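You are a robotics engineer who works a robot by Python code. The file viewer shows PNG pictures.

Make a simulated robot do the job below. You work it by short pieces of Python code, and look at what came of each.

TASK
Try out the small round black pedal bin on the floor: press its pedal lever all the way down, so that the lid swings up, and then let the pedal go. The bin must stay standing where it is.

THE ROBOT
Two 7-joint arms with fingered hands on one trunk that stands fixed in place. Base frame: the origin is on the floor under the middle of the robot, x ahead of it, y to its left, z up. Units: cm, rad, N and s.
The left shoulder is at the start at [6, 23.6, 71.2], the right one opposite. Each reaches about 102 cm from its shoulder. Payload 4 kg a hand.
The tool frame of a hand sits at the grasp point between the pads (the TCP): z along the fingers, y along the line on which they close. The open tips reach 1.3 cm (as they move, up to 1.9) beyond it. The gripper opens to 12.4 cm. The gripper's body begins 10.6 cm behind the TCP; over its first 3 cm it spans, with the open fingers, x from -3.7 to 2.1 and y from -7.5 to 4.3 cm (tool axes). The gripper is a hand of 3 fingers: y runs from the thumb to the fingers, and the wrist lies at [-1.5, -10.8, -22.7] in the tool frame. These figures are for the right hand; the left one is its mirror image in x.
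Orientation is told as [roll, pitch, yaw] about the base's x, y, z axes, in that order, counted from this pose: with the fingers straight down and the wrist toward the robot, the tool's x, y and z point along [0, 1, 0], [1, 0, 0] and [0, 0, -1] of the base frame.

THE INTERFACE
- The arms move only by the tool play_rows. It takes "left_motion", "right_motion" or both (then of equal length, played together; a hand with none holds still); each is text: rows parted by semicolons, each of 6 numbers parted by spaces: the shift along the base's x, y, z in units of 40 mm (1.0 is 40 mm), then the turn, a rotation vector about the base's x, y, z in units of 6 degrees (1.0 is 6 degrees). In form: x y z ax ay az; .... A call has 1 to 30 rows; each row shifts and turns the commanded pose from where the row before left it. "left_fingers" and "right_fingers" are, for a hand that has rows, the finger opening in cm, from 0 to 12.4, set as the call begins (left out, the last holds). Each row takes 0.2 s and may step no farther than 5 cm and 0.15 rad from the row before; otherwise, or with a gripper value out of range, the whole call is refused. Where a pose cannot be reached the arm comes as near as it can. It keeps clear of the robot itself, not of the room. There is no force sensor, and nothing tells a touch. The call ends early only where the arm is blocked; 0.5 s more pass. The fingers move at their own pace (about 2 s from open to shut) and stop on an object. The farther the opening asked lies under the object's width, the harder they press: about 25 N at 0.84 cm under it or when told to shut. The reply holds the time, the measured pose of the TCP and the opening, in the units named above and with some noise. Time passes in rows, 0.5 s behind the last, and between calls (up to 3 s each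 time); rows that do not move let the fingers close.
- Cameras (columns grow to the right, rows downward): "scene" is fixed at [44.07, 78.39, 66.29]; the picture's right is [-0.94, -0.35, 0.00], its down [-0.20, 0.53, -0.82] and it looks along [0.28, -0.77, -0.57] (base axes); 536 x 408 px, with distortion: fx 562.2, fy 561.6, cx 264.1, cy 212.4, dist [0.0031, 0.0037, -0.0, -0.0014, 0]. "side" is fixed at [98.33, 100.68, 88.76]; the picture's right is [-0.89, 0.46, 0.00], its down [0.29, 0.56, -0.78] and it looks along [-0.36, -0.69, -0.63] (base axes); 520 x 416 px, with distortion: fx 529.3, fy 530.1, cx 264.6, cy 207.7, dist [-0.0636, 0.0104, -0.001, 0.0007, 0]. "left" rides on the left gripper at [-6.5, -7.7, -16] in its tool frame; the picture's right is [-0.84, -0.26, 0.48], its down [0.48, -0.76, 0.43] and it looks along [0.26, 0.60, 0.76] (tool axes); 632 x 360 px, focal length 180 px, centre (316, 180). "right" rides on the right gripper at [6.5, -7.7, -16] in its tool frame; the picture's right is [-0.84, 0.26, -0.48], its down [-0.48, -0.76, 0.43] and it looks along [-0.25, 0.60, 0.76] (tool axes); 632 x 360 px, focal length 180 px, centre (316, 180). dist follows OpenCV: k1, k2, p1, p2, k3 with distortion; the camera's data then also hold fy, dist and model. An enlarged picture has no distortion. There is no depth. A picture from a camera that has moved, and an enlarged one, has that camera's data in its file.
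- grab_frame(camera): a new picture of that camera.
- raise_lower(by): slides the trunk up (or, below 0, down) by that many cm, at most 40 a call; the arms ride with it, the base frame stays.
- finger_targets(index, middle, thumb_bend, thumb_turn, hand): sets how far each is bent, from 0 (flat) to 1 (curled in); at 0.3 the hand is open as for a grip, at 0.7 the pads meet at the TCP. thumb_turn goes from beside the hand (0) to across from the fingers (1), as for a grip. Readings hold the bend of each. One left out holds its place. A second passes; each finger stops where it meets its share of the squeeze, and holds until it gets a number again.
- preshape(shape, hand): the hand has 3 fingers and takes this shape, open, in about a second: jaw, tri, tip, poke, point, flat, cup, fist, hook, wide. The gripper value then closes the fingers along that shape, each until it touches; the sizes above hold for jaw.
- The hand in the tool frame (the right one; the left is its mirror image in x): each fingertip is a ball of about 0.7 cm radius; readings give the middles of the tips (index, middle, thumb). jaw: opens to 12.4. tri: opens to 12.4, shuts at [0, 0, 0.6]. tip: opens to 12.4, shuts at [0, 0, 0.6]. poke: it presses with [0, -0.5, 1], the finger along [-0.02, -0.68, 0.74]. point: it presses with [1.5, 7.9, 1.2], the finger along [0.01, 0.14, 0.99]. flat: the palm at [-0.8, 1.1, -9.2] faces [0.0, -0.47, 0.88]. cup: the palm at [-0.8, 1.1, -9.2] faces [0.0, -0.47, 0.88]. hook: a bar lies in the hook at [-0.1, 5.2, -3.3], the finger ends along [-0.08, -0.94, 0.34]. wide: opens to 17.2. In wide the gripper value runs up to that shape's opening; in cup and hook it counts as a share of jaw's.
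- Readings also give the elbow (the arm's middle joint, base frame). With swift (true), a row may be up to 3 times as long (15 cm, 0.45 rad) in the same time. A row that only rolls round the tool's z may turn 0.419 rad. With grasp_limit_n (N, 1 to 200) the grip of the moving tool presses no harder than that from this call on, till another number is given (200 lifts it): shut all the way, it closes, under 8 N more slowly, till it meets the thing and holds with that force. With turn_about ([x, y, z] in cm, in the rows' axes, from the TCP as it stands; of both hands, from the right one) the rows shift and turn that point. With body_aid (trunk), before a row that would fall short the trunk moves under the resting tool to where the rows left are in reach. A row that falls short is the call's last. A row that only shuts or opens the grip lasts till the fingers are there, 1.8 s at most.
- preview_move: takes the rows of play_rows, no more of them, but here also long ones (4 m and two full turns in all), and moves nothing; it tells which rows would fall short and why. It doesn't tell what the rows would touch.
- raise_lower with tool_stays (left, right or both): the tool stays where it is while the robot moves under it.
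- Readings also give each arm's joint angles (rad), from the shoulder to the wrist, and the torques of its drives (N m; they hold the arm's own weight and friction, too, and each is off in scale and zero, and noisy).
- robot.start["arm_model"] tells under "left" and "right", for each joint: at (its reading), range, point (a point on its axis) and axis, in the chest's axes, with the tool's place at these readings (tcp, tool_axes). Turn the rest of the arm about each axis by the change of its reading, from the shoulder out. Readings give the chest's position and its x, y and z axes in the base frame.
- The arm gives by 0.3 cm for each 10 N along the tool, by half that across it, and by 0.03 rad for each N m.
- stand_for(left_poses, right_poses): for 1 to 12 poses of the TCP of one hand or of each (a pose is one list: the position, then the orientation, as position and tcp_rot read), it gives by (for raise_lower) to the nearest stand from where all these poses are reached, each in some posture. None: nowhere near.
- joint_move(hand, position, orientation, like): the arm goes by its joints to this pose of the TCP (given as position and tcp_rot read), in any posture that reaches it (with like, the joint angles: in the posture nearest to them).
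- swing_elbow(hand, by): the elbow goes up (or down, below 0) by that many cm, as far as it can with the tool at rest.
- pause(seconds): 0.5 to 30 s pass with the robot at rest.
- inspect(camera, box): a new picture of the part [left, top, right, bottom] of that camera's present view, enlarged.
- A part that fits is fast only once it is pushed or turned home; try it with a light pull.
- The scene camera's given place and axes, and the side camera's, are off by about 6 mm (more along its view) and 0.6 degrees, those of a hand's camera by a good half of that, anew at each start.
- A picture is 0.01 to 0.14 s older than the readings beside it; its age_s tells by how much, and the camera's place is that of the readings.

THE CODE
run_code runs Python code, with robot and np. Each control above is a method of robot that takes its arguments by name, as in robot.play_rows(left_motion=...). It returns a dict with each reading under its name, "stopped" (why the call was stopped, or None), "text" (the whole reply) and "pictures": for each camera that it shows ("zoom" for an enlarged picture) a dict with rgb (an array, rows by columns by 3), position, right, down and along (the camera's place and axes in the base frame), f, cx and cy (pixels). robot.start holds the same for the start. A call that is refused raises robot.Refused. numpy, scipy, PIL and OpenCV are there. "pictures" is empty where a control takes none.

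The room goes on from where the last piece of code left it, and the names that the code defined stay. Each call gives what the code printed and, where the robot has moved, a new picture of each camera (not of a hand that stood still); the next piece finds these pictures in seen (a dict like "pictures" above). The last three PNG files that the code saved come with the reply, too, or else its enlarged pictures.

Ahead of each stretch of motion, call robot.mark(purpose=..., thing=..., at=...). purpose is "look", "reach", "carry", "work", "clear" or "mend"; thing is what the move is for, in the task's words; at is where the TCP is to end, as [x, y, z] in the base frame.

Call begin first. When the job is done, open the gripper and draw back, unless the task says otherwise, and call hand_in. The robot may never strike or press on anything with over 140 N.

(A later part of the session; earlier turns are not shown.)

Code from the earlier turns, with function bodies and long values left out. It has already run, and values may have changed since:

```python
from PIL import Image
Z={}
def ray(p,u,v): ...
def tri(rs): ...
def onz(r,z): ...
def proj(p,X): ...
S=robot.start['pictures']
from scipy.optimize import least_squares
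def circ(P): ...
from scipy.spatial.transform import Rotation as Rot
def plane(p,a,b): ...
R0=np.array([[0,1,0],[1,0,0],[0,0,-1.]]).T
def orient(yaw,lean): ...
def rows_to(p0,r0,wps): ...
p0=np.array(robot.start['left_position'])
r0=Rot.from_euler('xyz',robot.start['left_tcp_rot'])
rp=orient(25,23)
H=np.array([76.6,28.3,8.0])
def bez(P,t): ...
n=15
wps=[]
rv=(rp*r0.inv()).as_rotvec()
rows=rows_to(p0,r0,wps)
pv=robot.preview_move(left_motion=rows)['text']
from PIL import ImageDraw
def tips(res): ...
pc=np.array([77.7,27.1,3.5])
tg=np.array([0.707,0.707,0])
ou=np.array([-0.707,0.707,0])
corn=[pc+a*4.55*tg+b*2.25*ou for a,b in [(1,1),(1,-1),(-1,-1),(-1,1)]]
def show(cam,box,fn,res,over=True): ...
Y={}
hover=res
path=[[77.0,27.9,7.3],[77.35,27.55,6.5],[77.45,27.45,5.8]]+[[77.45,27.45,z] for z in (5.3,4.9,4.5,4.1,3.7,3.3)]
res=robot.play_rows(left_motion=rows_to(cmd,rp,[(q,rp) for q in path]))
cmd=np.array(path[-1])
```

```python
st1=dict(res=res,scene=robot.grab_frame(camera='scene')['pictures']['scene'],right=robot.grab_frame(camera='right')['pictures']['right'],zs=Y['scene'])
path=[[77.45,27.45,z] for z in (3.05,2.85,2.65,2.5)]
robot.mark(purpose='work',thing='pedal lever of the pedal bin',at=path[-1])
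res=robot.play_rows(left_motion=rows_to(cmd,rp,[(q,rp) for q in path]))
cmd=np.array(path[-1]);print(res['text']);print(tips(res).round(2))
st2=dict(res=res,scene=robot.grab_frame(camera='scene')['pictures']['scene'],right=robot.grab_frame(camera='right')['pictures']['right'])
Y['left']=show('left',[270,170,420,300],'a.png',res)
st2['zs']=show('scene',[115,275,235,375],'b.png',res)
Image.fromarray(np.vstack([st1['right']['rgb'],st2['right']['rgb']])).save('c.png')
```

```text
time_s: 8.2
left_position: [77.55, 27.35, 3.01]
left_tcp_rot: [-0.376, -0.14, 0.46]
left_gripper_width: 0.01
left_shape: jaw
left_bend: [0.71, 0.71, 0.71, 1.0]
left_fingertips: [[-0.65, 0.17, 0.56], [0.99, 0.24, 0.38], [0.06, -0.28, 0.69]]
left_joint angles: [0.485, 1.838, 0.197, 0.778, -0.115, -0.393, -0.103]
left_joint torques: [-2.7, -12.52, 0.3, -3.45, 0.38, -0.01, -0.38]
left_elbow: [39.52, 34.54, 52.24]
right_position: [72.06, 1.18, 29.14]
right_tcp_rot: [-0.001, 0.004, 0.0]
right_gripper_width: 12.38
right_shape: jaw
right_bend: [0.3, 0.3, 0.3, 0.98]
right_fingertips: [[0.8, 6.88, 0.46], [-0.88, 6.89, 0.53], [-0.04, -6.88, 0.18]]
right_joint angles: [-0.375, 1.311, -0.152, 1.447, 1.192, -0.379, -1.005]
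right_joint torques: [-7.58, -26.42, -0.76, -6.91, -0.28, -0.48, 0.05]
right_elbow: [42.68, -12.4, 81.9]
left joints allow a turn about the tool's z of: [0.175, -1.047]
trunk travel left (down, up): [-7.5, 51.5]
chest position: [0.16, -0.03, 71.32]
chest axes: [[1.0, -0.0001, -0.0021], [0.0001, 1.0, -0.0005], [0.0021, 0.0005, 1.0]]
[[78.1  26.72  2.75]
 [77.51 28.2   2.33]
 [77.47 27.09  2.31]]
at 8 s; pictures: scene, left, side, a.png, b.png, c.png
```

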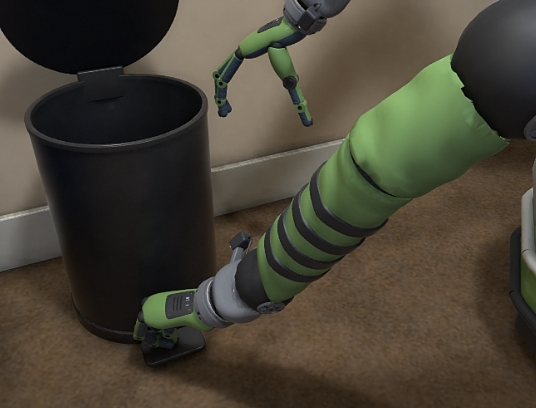

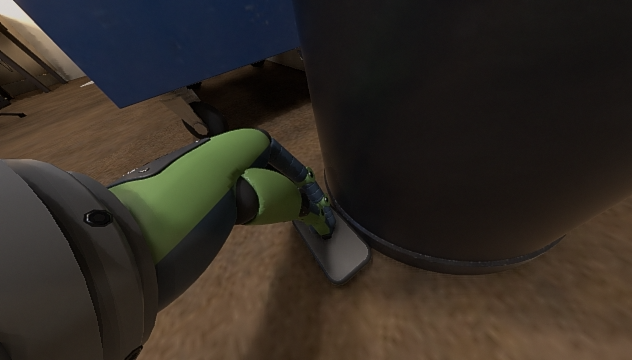

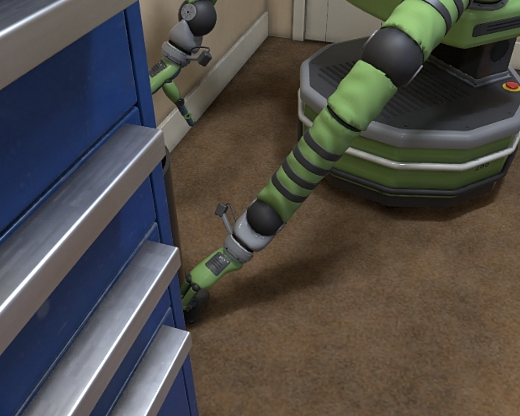

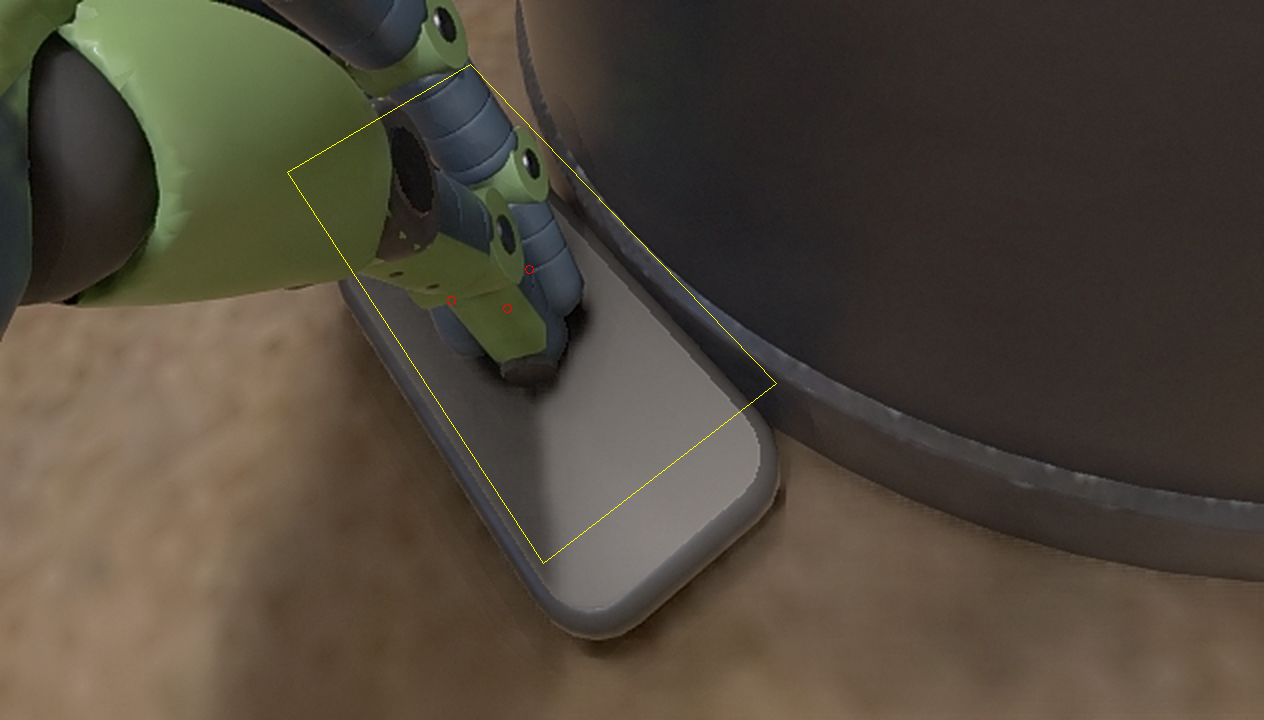

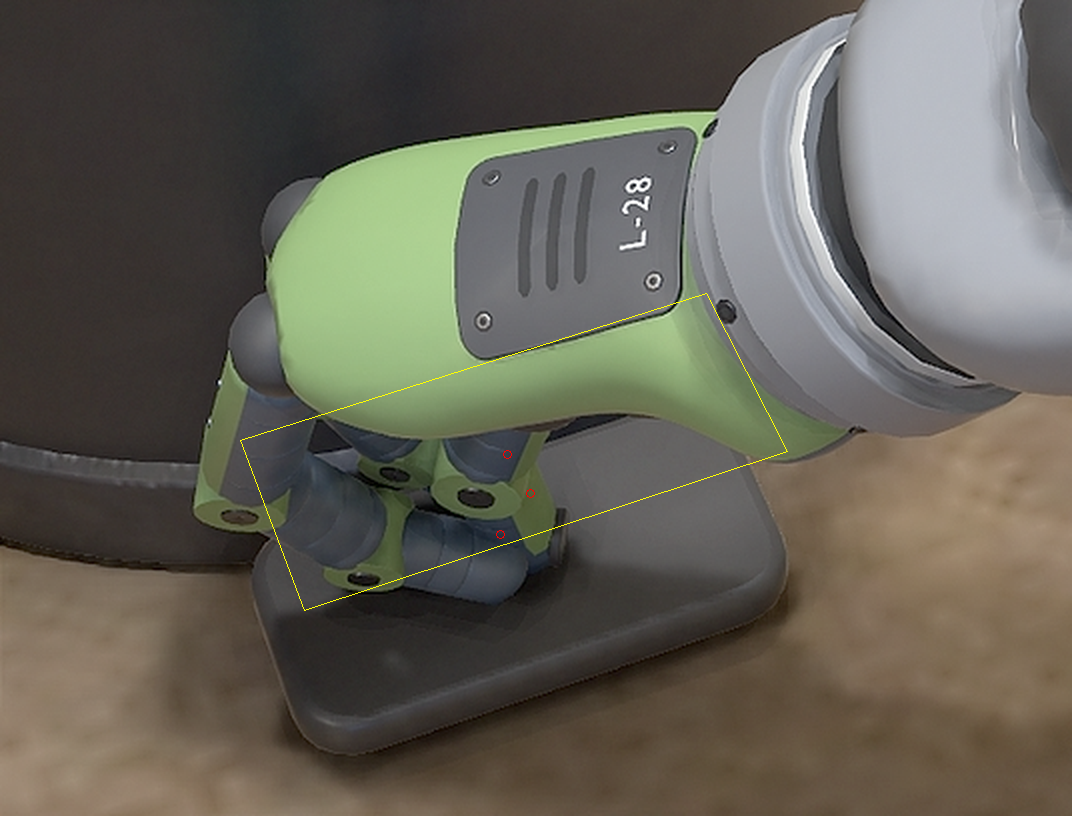

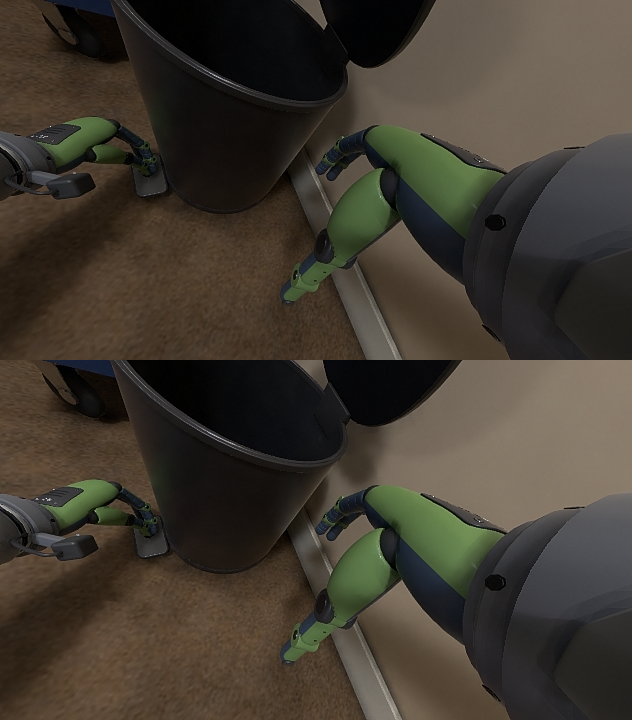

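```python
a=show('scene',[0,0,230,150],'a.png',res,over=False);za=a
b=show('right',[280,0,480,113],'b.png',res,over=False);zb=b
Image.fromarray(np.vstack([np.clip(255*(s['scene']['rgb'][:150,:230]/255.)**0.7,0,255).astype('uint8') for s in (st1,st2)])).resize((920,1200),Image.LANCZOS).save('c.png')
# force estimate from torques
am=robot.start['arm_model']['left']
def fk(q):
    pts=[np.array(p,float) for p in am['point']];ax=[np.array(p,float) for p in am['axis']];t=np.array(am['tcp'],float)
    for i in range(7):
        R=Rot.from_rotvec(ax[i]*(q[i]-am['at'][i]))
        for j in range(i+1,7):
            pts[j]=pts[i]+R.apply(pts[j]-pts[i]);ax[j]=R.apply(ax[j])
        t=pts[i]+R.apply(t-pts[i])
    return t,np.array([np.cross(ax[i],t-pts[i]) for i in range(7)])/100
for r in (st1['res'],st2['res']):
    t,J=fk(r['left_joint angles']);d=np.array(r['left_joint torques'])-hover['left_joint torques']
    print(t.round(2),d.round(2),J[:,2].round(2),np.linalg.lstsq(J,d,rcond=None)[0].round(1))
```

```text
[ 77.5   27.44 -67.02] [ 2.59  3.5  -2.13 -0.1   0.21  0.65 -0.15] [-0.24 -0.61  0.21 -0.24 -0.02 -0.12  0.03] [  5.7   1.8 -12.3]
[ 77.6   27.41 -67.69] [ 3.63  4.86 -3.82 -0.59  0.46  0.78 -0.32] [-0.25 -0.62  0.2  -0.24 -0.02 -0.12  0.03] [ 10.6   3.  -20.3]
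at 8 s; pictures: a.png, b.png, c.png
```

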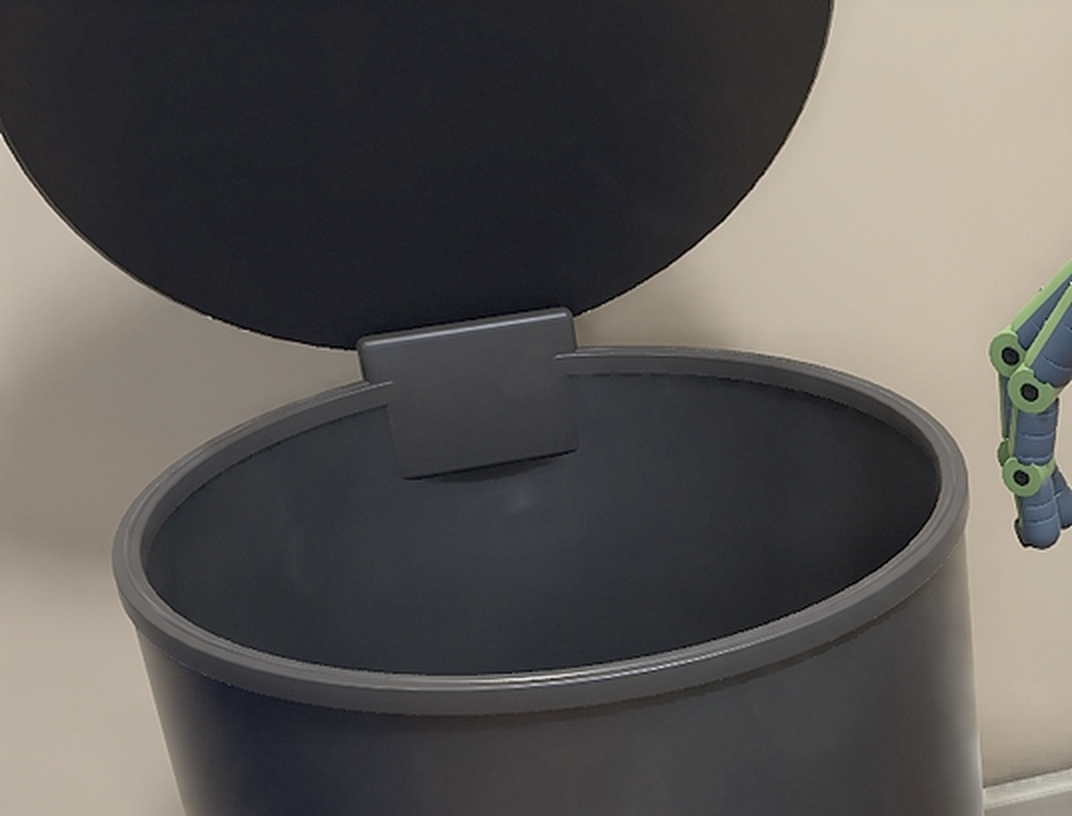

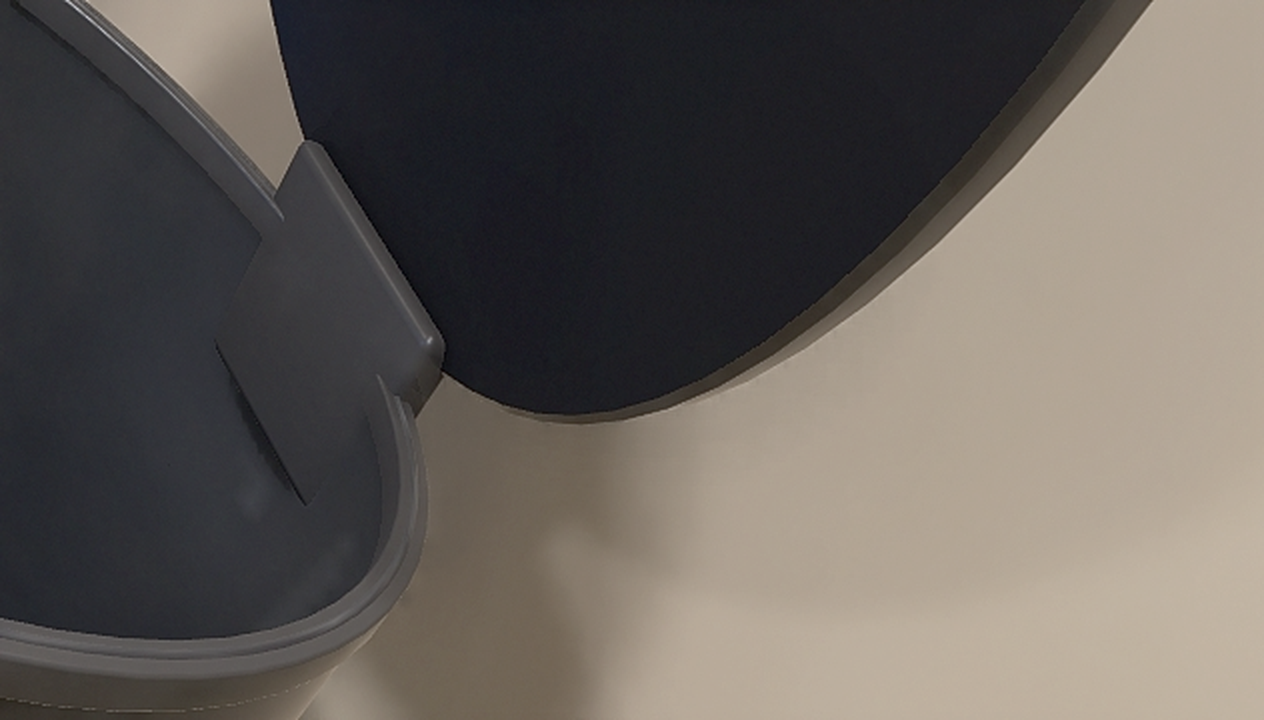

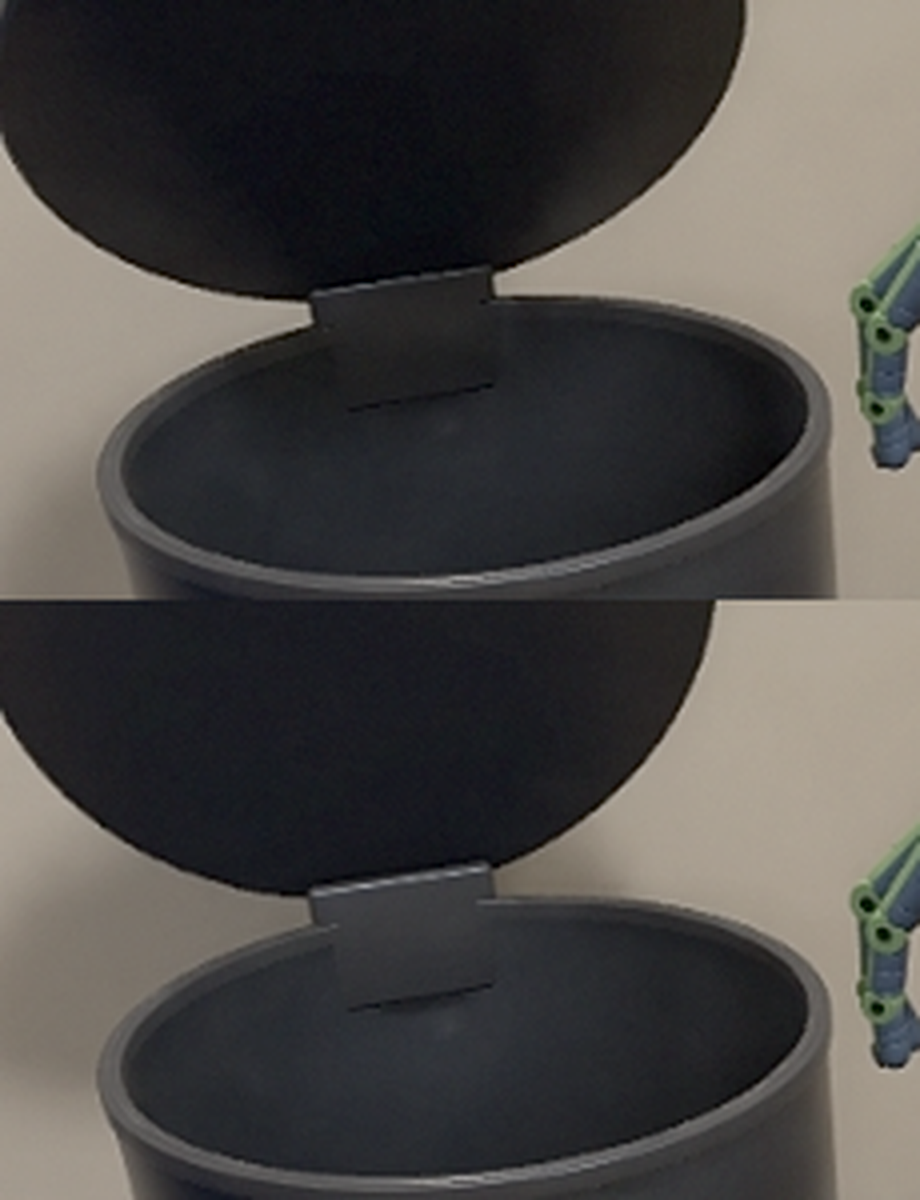

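```python
def lidfit(rays,Cc,zr,R=12.7):
    out=[]
    def f(q):
        th=q[0];h=np.array([Cc[0],Cc[1],zr])-ou*R
        e=ou*np.cos(th)+np.array([0,0,1])*np.sin(th);n=np.cross(tg,e)
        c=h+e*(R+q[1])+tg*q[2]
        return [np.linalg.norm(o+d*((h-o)@n)/(d@n)-c)-R for o,d in rays]+[q[1]*0.1,q[2]*0.1]
    r=least_squares(f,[1.2,0,0]);return np.degrees(r.x[0]).round(1),r.x[1:].round(2),np.abs(r.fun).max().round(2)
print('scene st2',lidfit([ray(za,u/2,v/2) for u,v in [(0,132),(60,217),(150,286),(260,333),(355,351),(580,316),(680,259),(760,180),(815,85),(834,5)]],(88.5,16.6),33.9))
print('scene st1',lidfit([ray(st1['scene'],u/4,v/4) for u,v in [(3,135),(50,210),(130,263),(220,291),(305,300),(500,272),(600,226),(690,155),(738,70),(746,10)]],(88.5,16.6),33.9))
print('right st2',lidfit([ray(zb,u/2,v/2) for u,v in [(271,0),(285,70),(303,135),(445,373),(520,408),(600,413),(700,380),(800,314),(900,225),(1000,110),(1083,0)]],(89.3,17.1),34.3))
```

```text
scene st2 (np.float64(70.4), array([ 0.18, -0.03]), np.float64(0.05))
scene st1 (np.float64(55.6), array([ 0.26, -0.02]), np.float64(0.22))
right st2 (np.float64(65.1), array([ 0.7 , -0.83]), np.float64(0.21))
at 8 s; pictures: none, as the robot has not moved
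```

```python
path=[[77.42,27.48,z] for z in (2.3,2.15,2.0)]
robot.mark(purpose='work',thing='pedal lever of the pedal bin',at=path[-1])
res=robot.play_rows(left_motion=rows_to(cmd,rp,[(q,rp) for q in path]))
cmd=np.array(path[-1]);print(res['text']);print(tips(res).round(2))
t,J=fk(res['left_joint angles']);d=np.array(res['left_joint torques'])-hover['left_joint torques'];print(t,np.linalg.lstsq(J,d,rcond=None)[0].round(1))
za3=show('scene',[0,0,230,150],'a.png',res,over=False)
zs3=show('scene',[115,275,235,375],'b.png',res)
zb3=show('right',[280,0,480,113],'c.png',res,over=False)
```

```text
time_s: 9.2
left_position: [77.63, 27.49, 2.95]
left_tcp_rot: [-0.376, -0.14, 0.46]
left_gripper_width: 0.01
left_shape: jaw
left_bend: [0.71, 0.71, 0.71, 1.0]
left_fingertips: [[-0.65, 0.17, 0.56], [0.91, 0.36, 0.29], [0.14, -0.41, 0.73]]
left_joint angles: [0.485, 1.843, 0.197, 0.768, -0.115, -0.386, -0.101]
left_joint torques: [0.06, -9.89, -1.73, -3.12, 0.6, 0.43, -0.61]
left_elbow: [39.34, 34.33, 51.94]
right_position: [72.05, 1.19, 29.11]
right_tcp_rot: [-0.001, 0.004, 0.0]
right_gripper_width: 12.38
right_shape: jaw
right_bend: [0.3, 0.3, 0.3, 0.98]
right_fingertips: [[0.8, 6.88, 0.46], [-0.88, 6.89, 0.53], [-0.04, -6.88, 0.18]]
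right_joint angles: [-0.375, 1.312, -0.152, 1.443, 1.194, -0.377, -1.007]
right_joint torques: [-7.66, -26.57, -0.58, -6.85, -0.24, -0.51, 0.04]
right_elbow: [43.04, -12.42, 82.1]
left joints allow a turn about the tool's z of: [0.175, -1.047]
trunk travel left (down, up): [-7.5, 51.5]
chest position: [0.11, -0.05, 71.32]
chest axes: [[1.0, -0.0001, -0.0015], [0.0001, 1.0, -0.0003], [0.0015, 0.0003, 1.0]]
[[78.18 26.86  2.69]
 [77.7  28.35  2.4 ]
 [77.42 27.23  2.17]]
[ 77.60144528  27.45787188 -67.83592491] [ 12.3   5.2 -28. ]
at 9 s; pictures: scene, side, a.png, b.png, c.png
```

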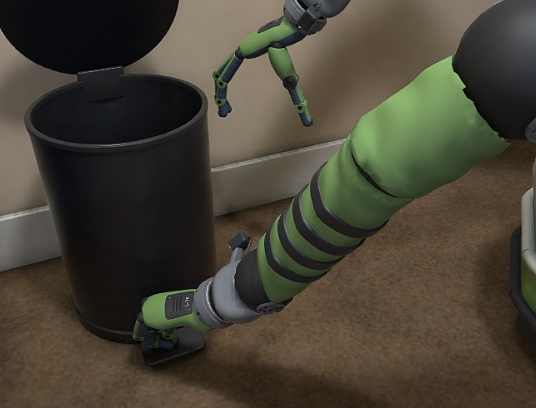

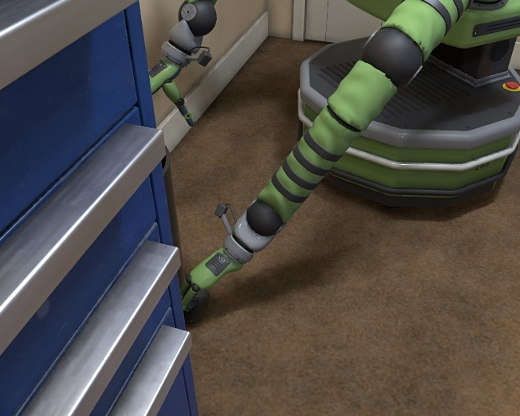

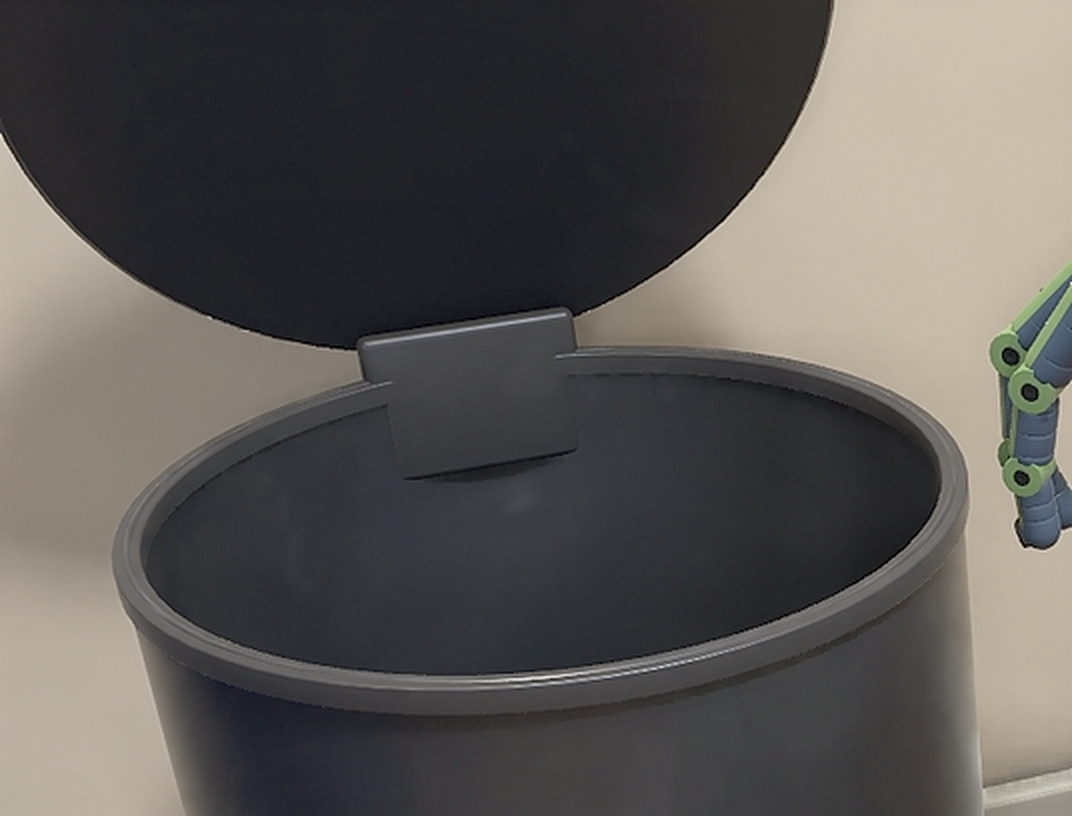

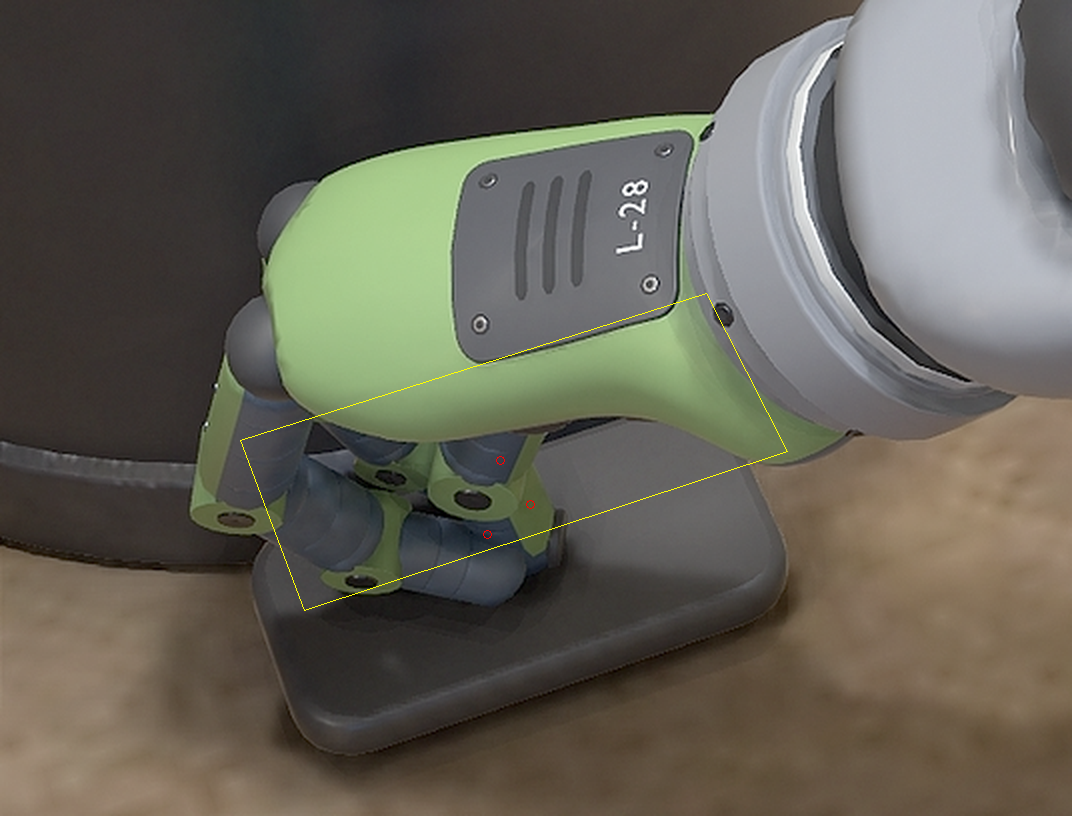

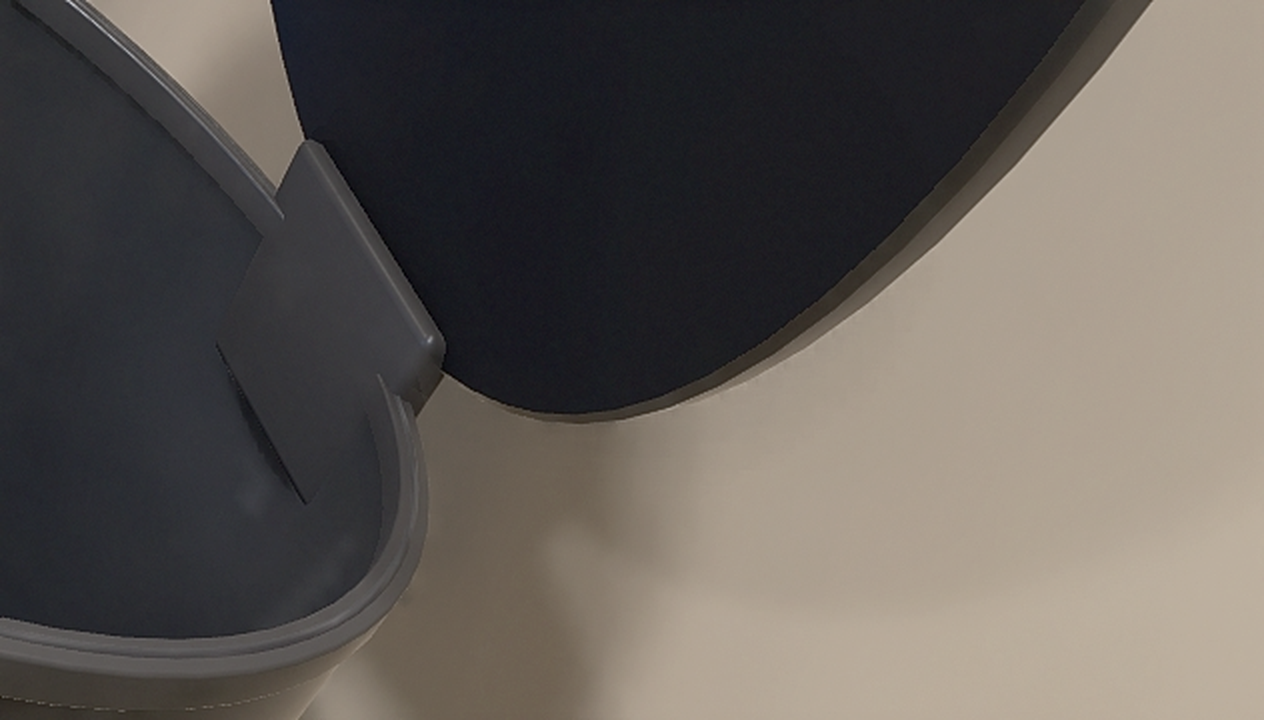

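```python
path=[[77.42,27.48,z] for z in (2.5,3.0,3.45,3.9,4.3,4.7,5.1,5.6)]+[[77.2,27.7,6.4],[76.6,28.3,7.5],[75.7,29.1,8.7]]
E=np.array([66.0,36.0,19.0])
robot.mark(purpose='clear',thing='pedal lever of the pedal bin',at=E.tolist())
res=robot.play_rows(left_motion=rows_to(cmd,rp,[(q,rp) for q in path]))
cmd=np.array(path[-1]);print(res['left_position'],res['stopped'])
if res['stopped'] is None:
    n=8;wps=[]
    for i in range(1,n+1):
        t=i/n;s=0.6*t+0.4*(3*t*t-2*t**3)
        wps.append((cmd+(E-cmd)*s,rp))
    res=robot.play_rows(left_motion=rows_to(cmd,rp,wps),left_fingers=12.4)
    cmd=E;print(res['text'])
f1=robot.inspect(camera='scene',box=[0,40,300,380])['pictures']['zoom']
Image.fromarray(np.hstack([Z['scene2']['rgb'],f1['rgb']])).save('a.png')
f2=robot.inspect(camera='scene',box=[115,290,235,380])['pictures']['zoom']
Image.fromarray(np.hstack([Z['scene']['rgb'],f2['rgb']])).save('b.png')
Image.fromarray(np.vstack([S['right']['rgb'],robot.grab_frame(camera='right')['pictures']['right']['rgb']])).save('c.png')
```

```text
[75.67, 29.06, 8.81] None
time_s: 14.0
left_position: [66.02, 36.0, 19.1]
left_tcp_rot: [-0.376, -0.14, 0.46]
left_gripper_width: 11.75
left_shape: jaw
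left_bend: [0.3, 0.3, 0.17, 0.98]
left_fingertips: [[-0.81, 6.9, 0.49], [0.89, 6.86, 0.53], [-0.02, -6.89, 0.19]]
left_joint angles: [0.688, 1.244, 0.19, 1.698, -0.187, -0.695, -0.113]
left_joint torques: [-4.97, -16.94, 5.33, -1.6, -0.34, -0.8, 0.04]
left_elbow: [36.44, 49.12, 71.54]
right_position: [72.07, 1.2, 29.1]
right_tcp_rot: [-0.001, 0.004, 0.0]
right_gripper_width: 12.38
right_shape: jaw
right_bend: [0.3, 0.3, 0.3, 0.98]
right_fingertips: [[0.8, 6.88, 0.46], [-0.88, 6.89, 0.53], [-0.04, -6.88, 0.18]]
right_joint angles: [-0.375, 1.311, -0.152, 1.447, 1.19, -0.379, -1.004]
right_joint torques: [-7.63, -26.79, -0.62, -6.65, -0.37, -0.58, 0.1]
right_elbow: [42.79, -12.63, 82.09]
left joints allow a turn about the tool's z of: [5.585, -5.934]
trunk travel left (down, up): [-7.5, 51.5]
chest position: [0.18, 0.12, 71.22]
chest axes: [[1.0, -0.0001, -0.0027], [0.0001, 1.0, -0.0013], [0.0027, 0.0013, 1.0]]
at 14 s; pictures: scene, left, side, a.png, b.png, c.png
```

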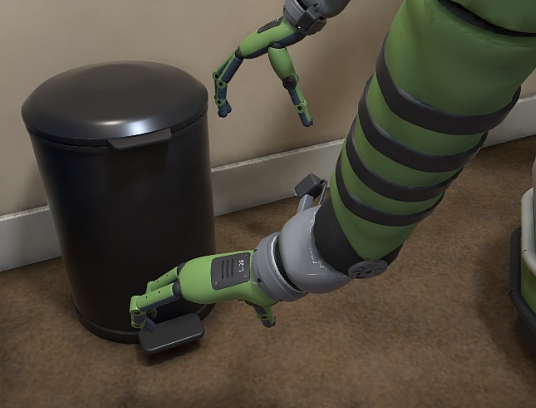

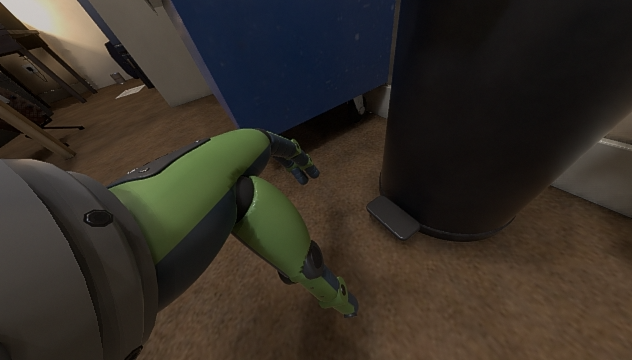

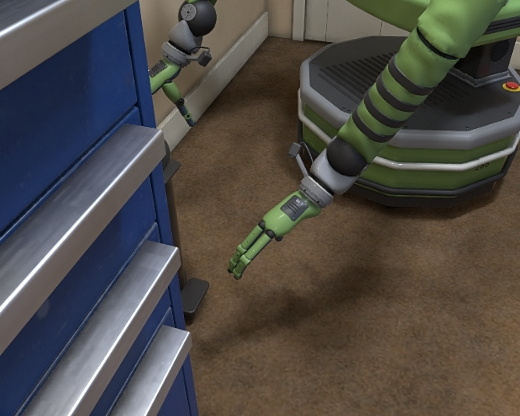

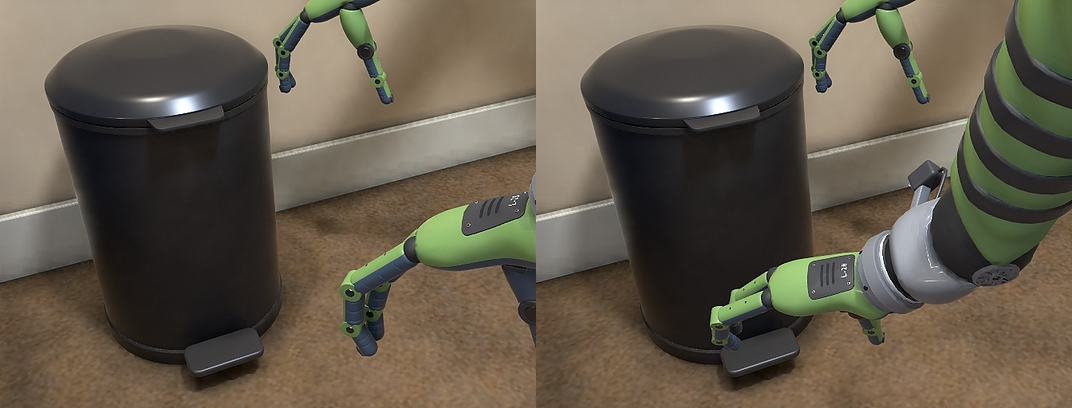

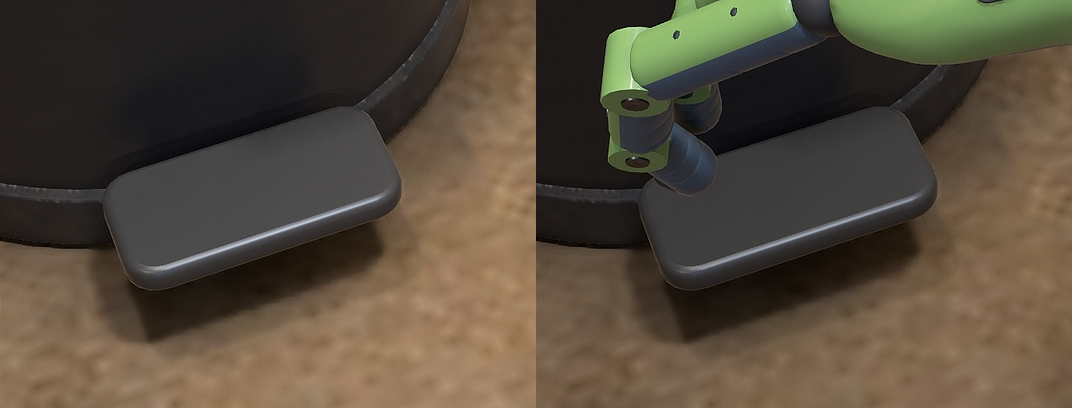

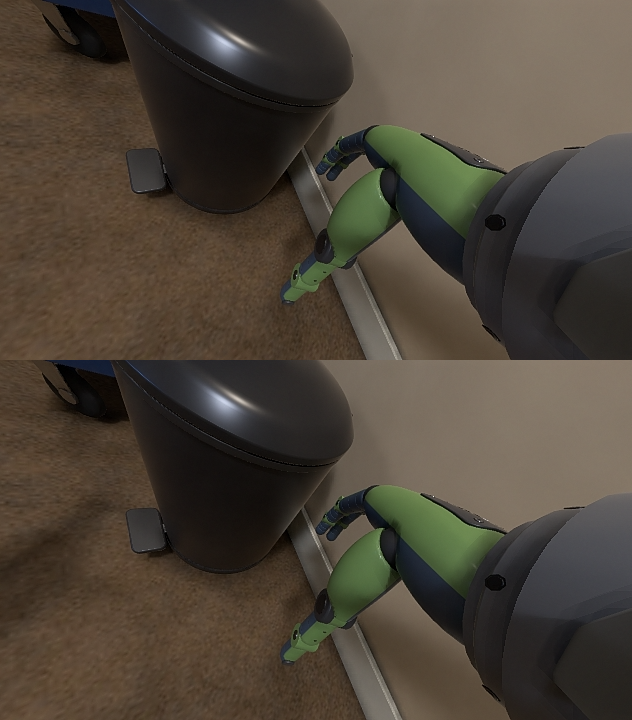

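Request:
hand_in()

```text
Handed in.
```

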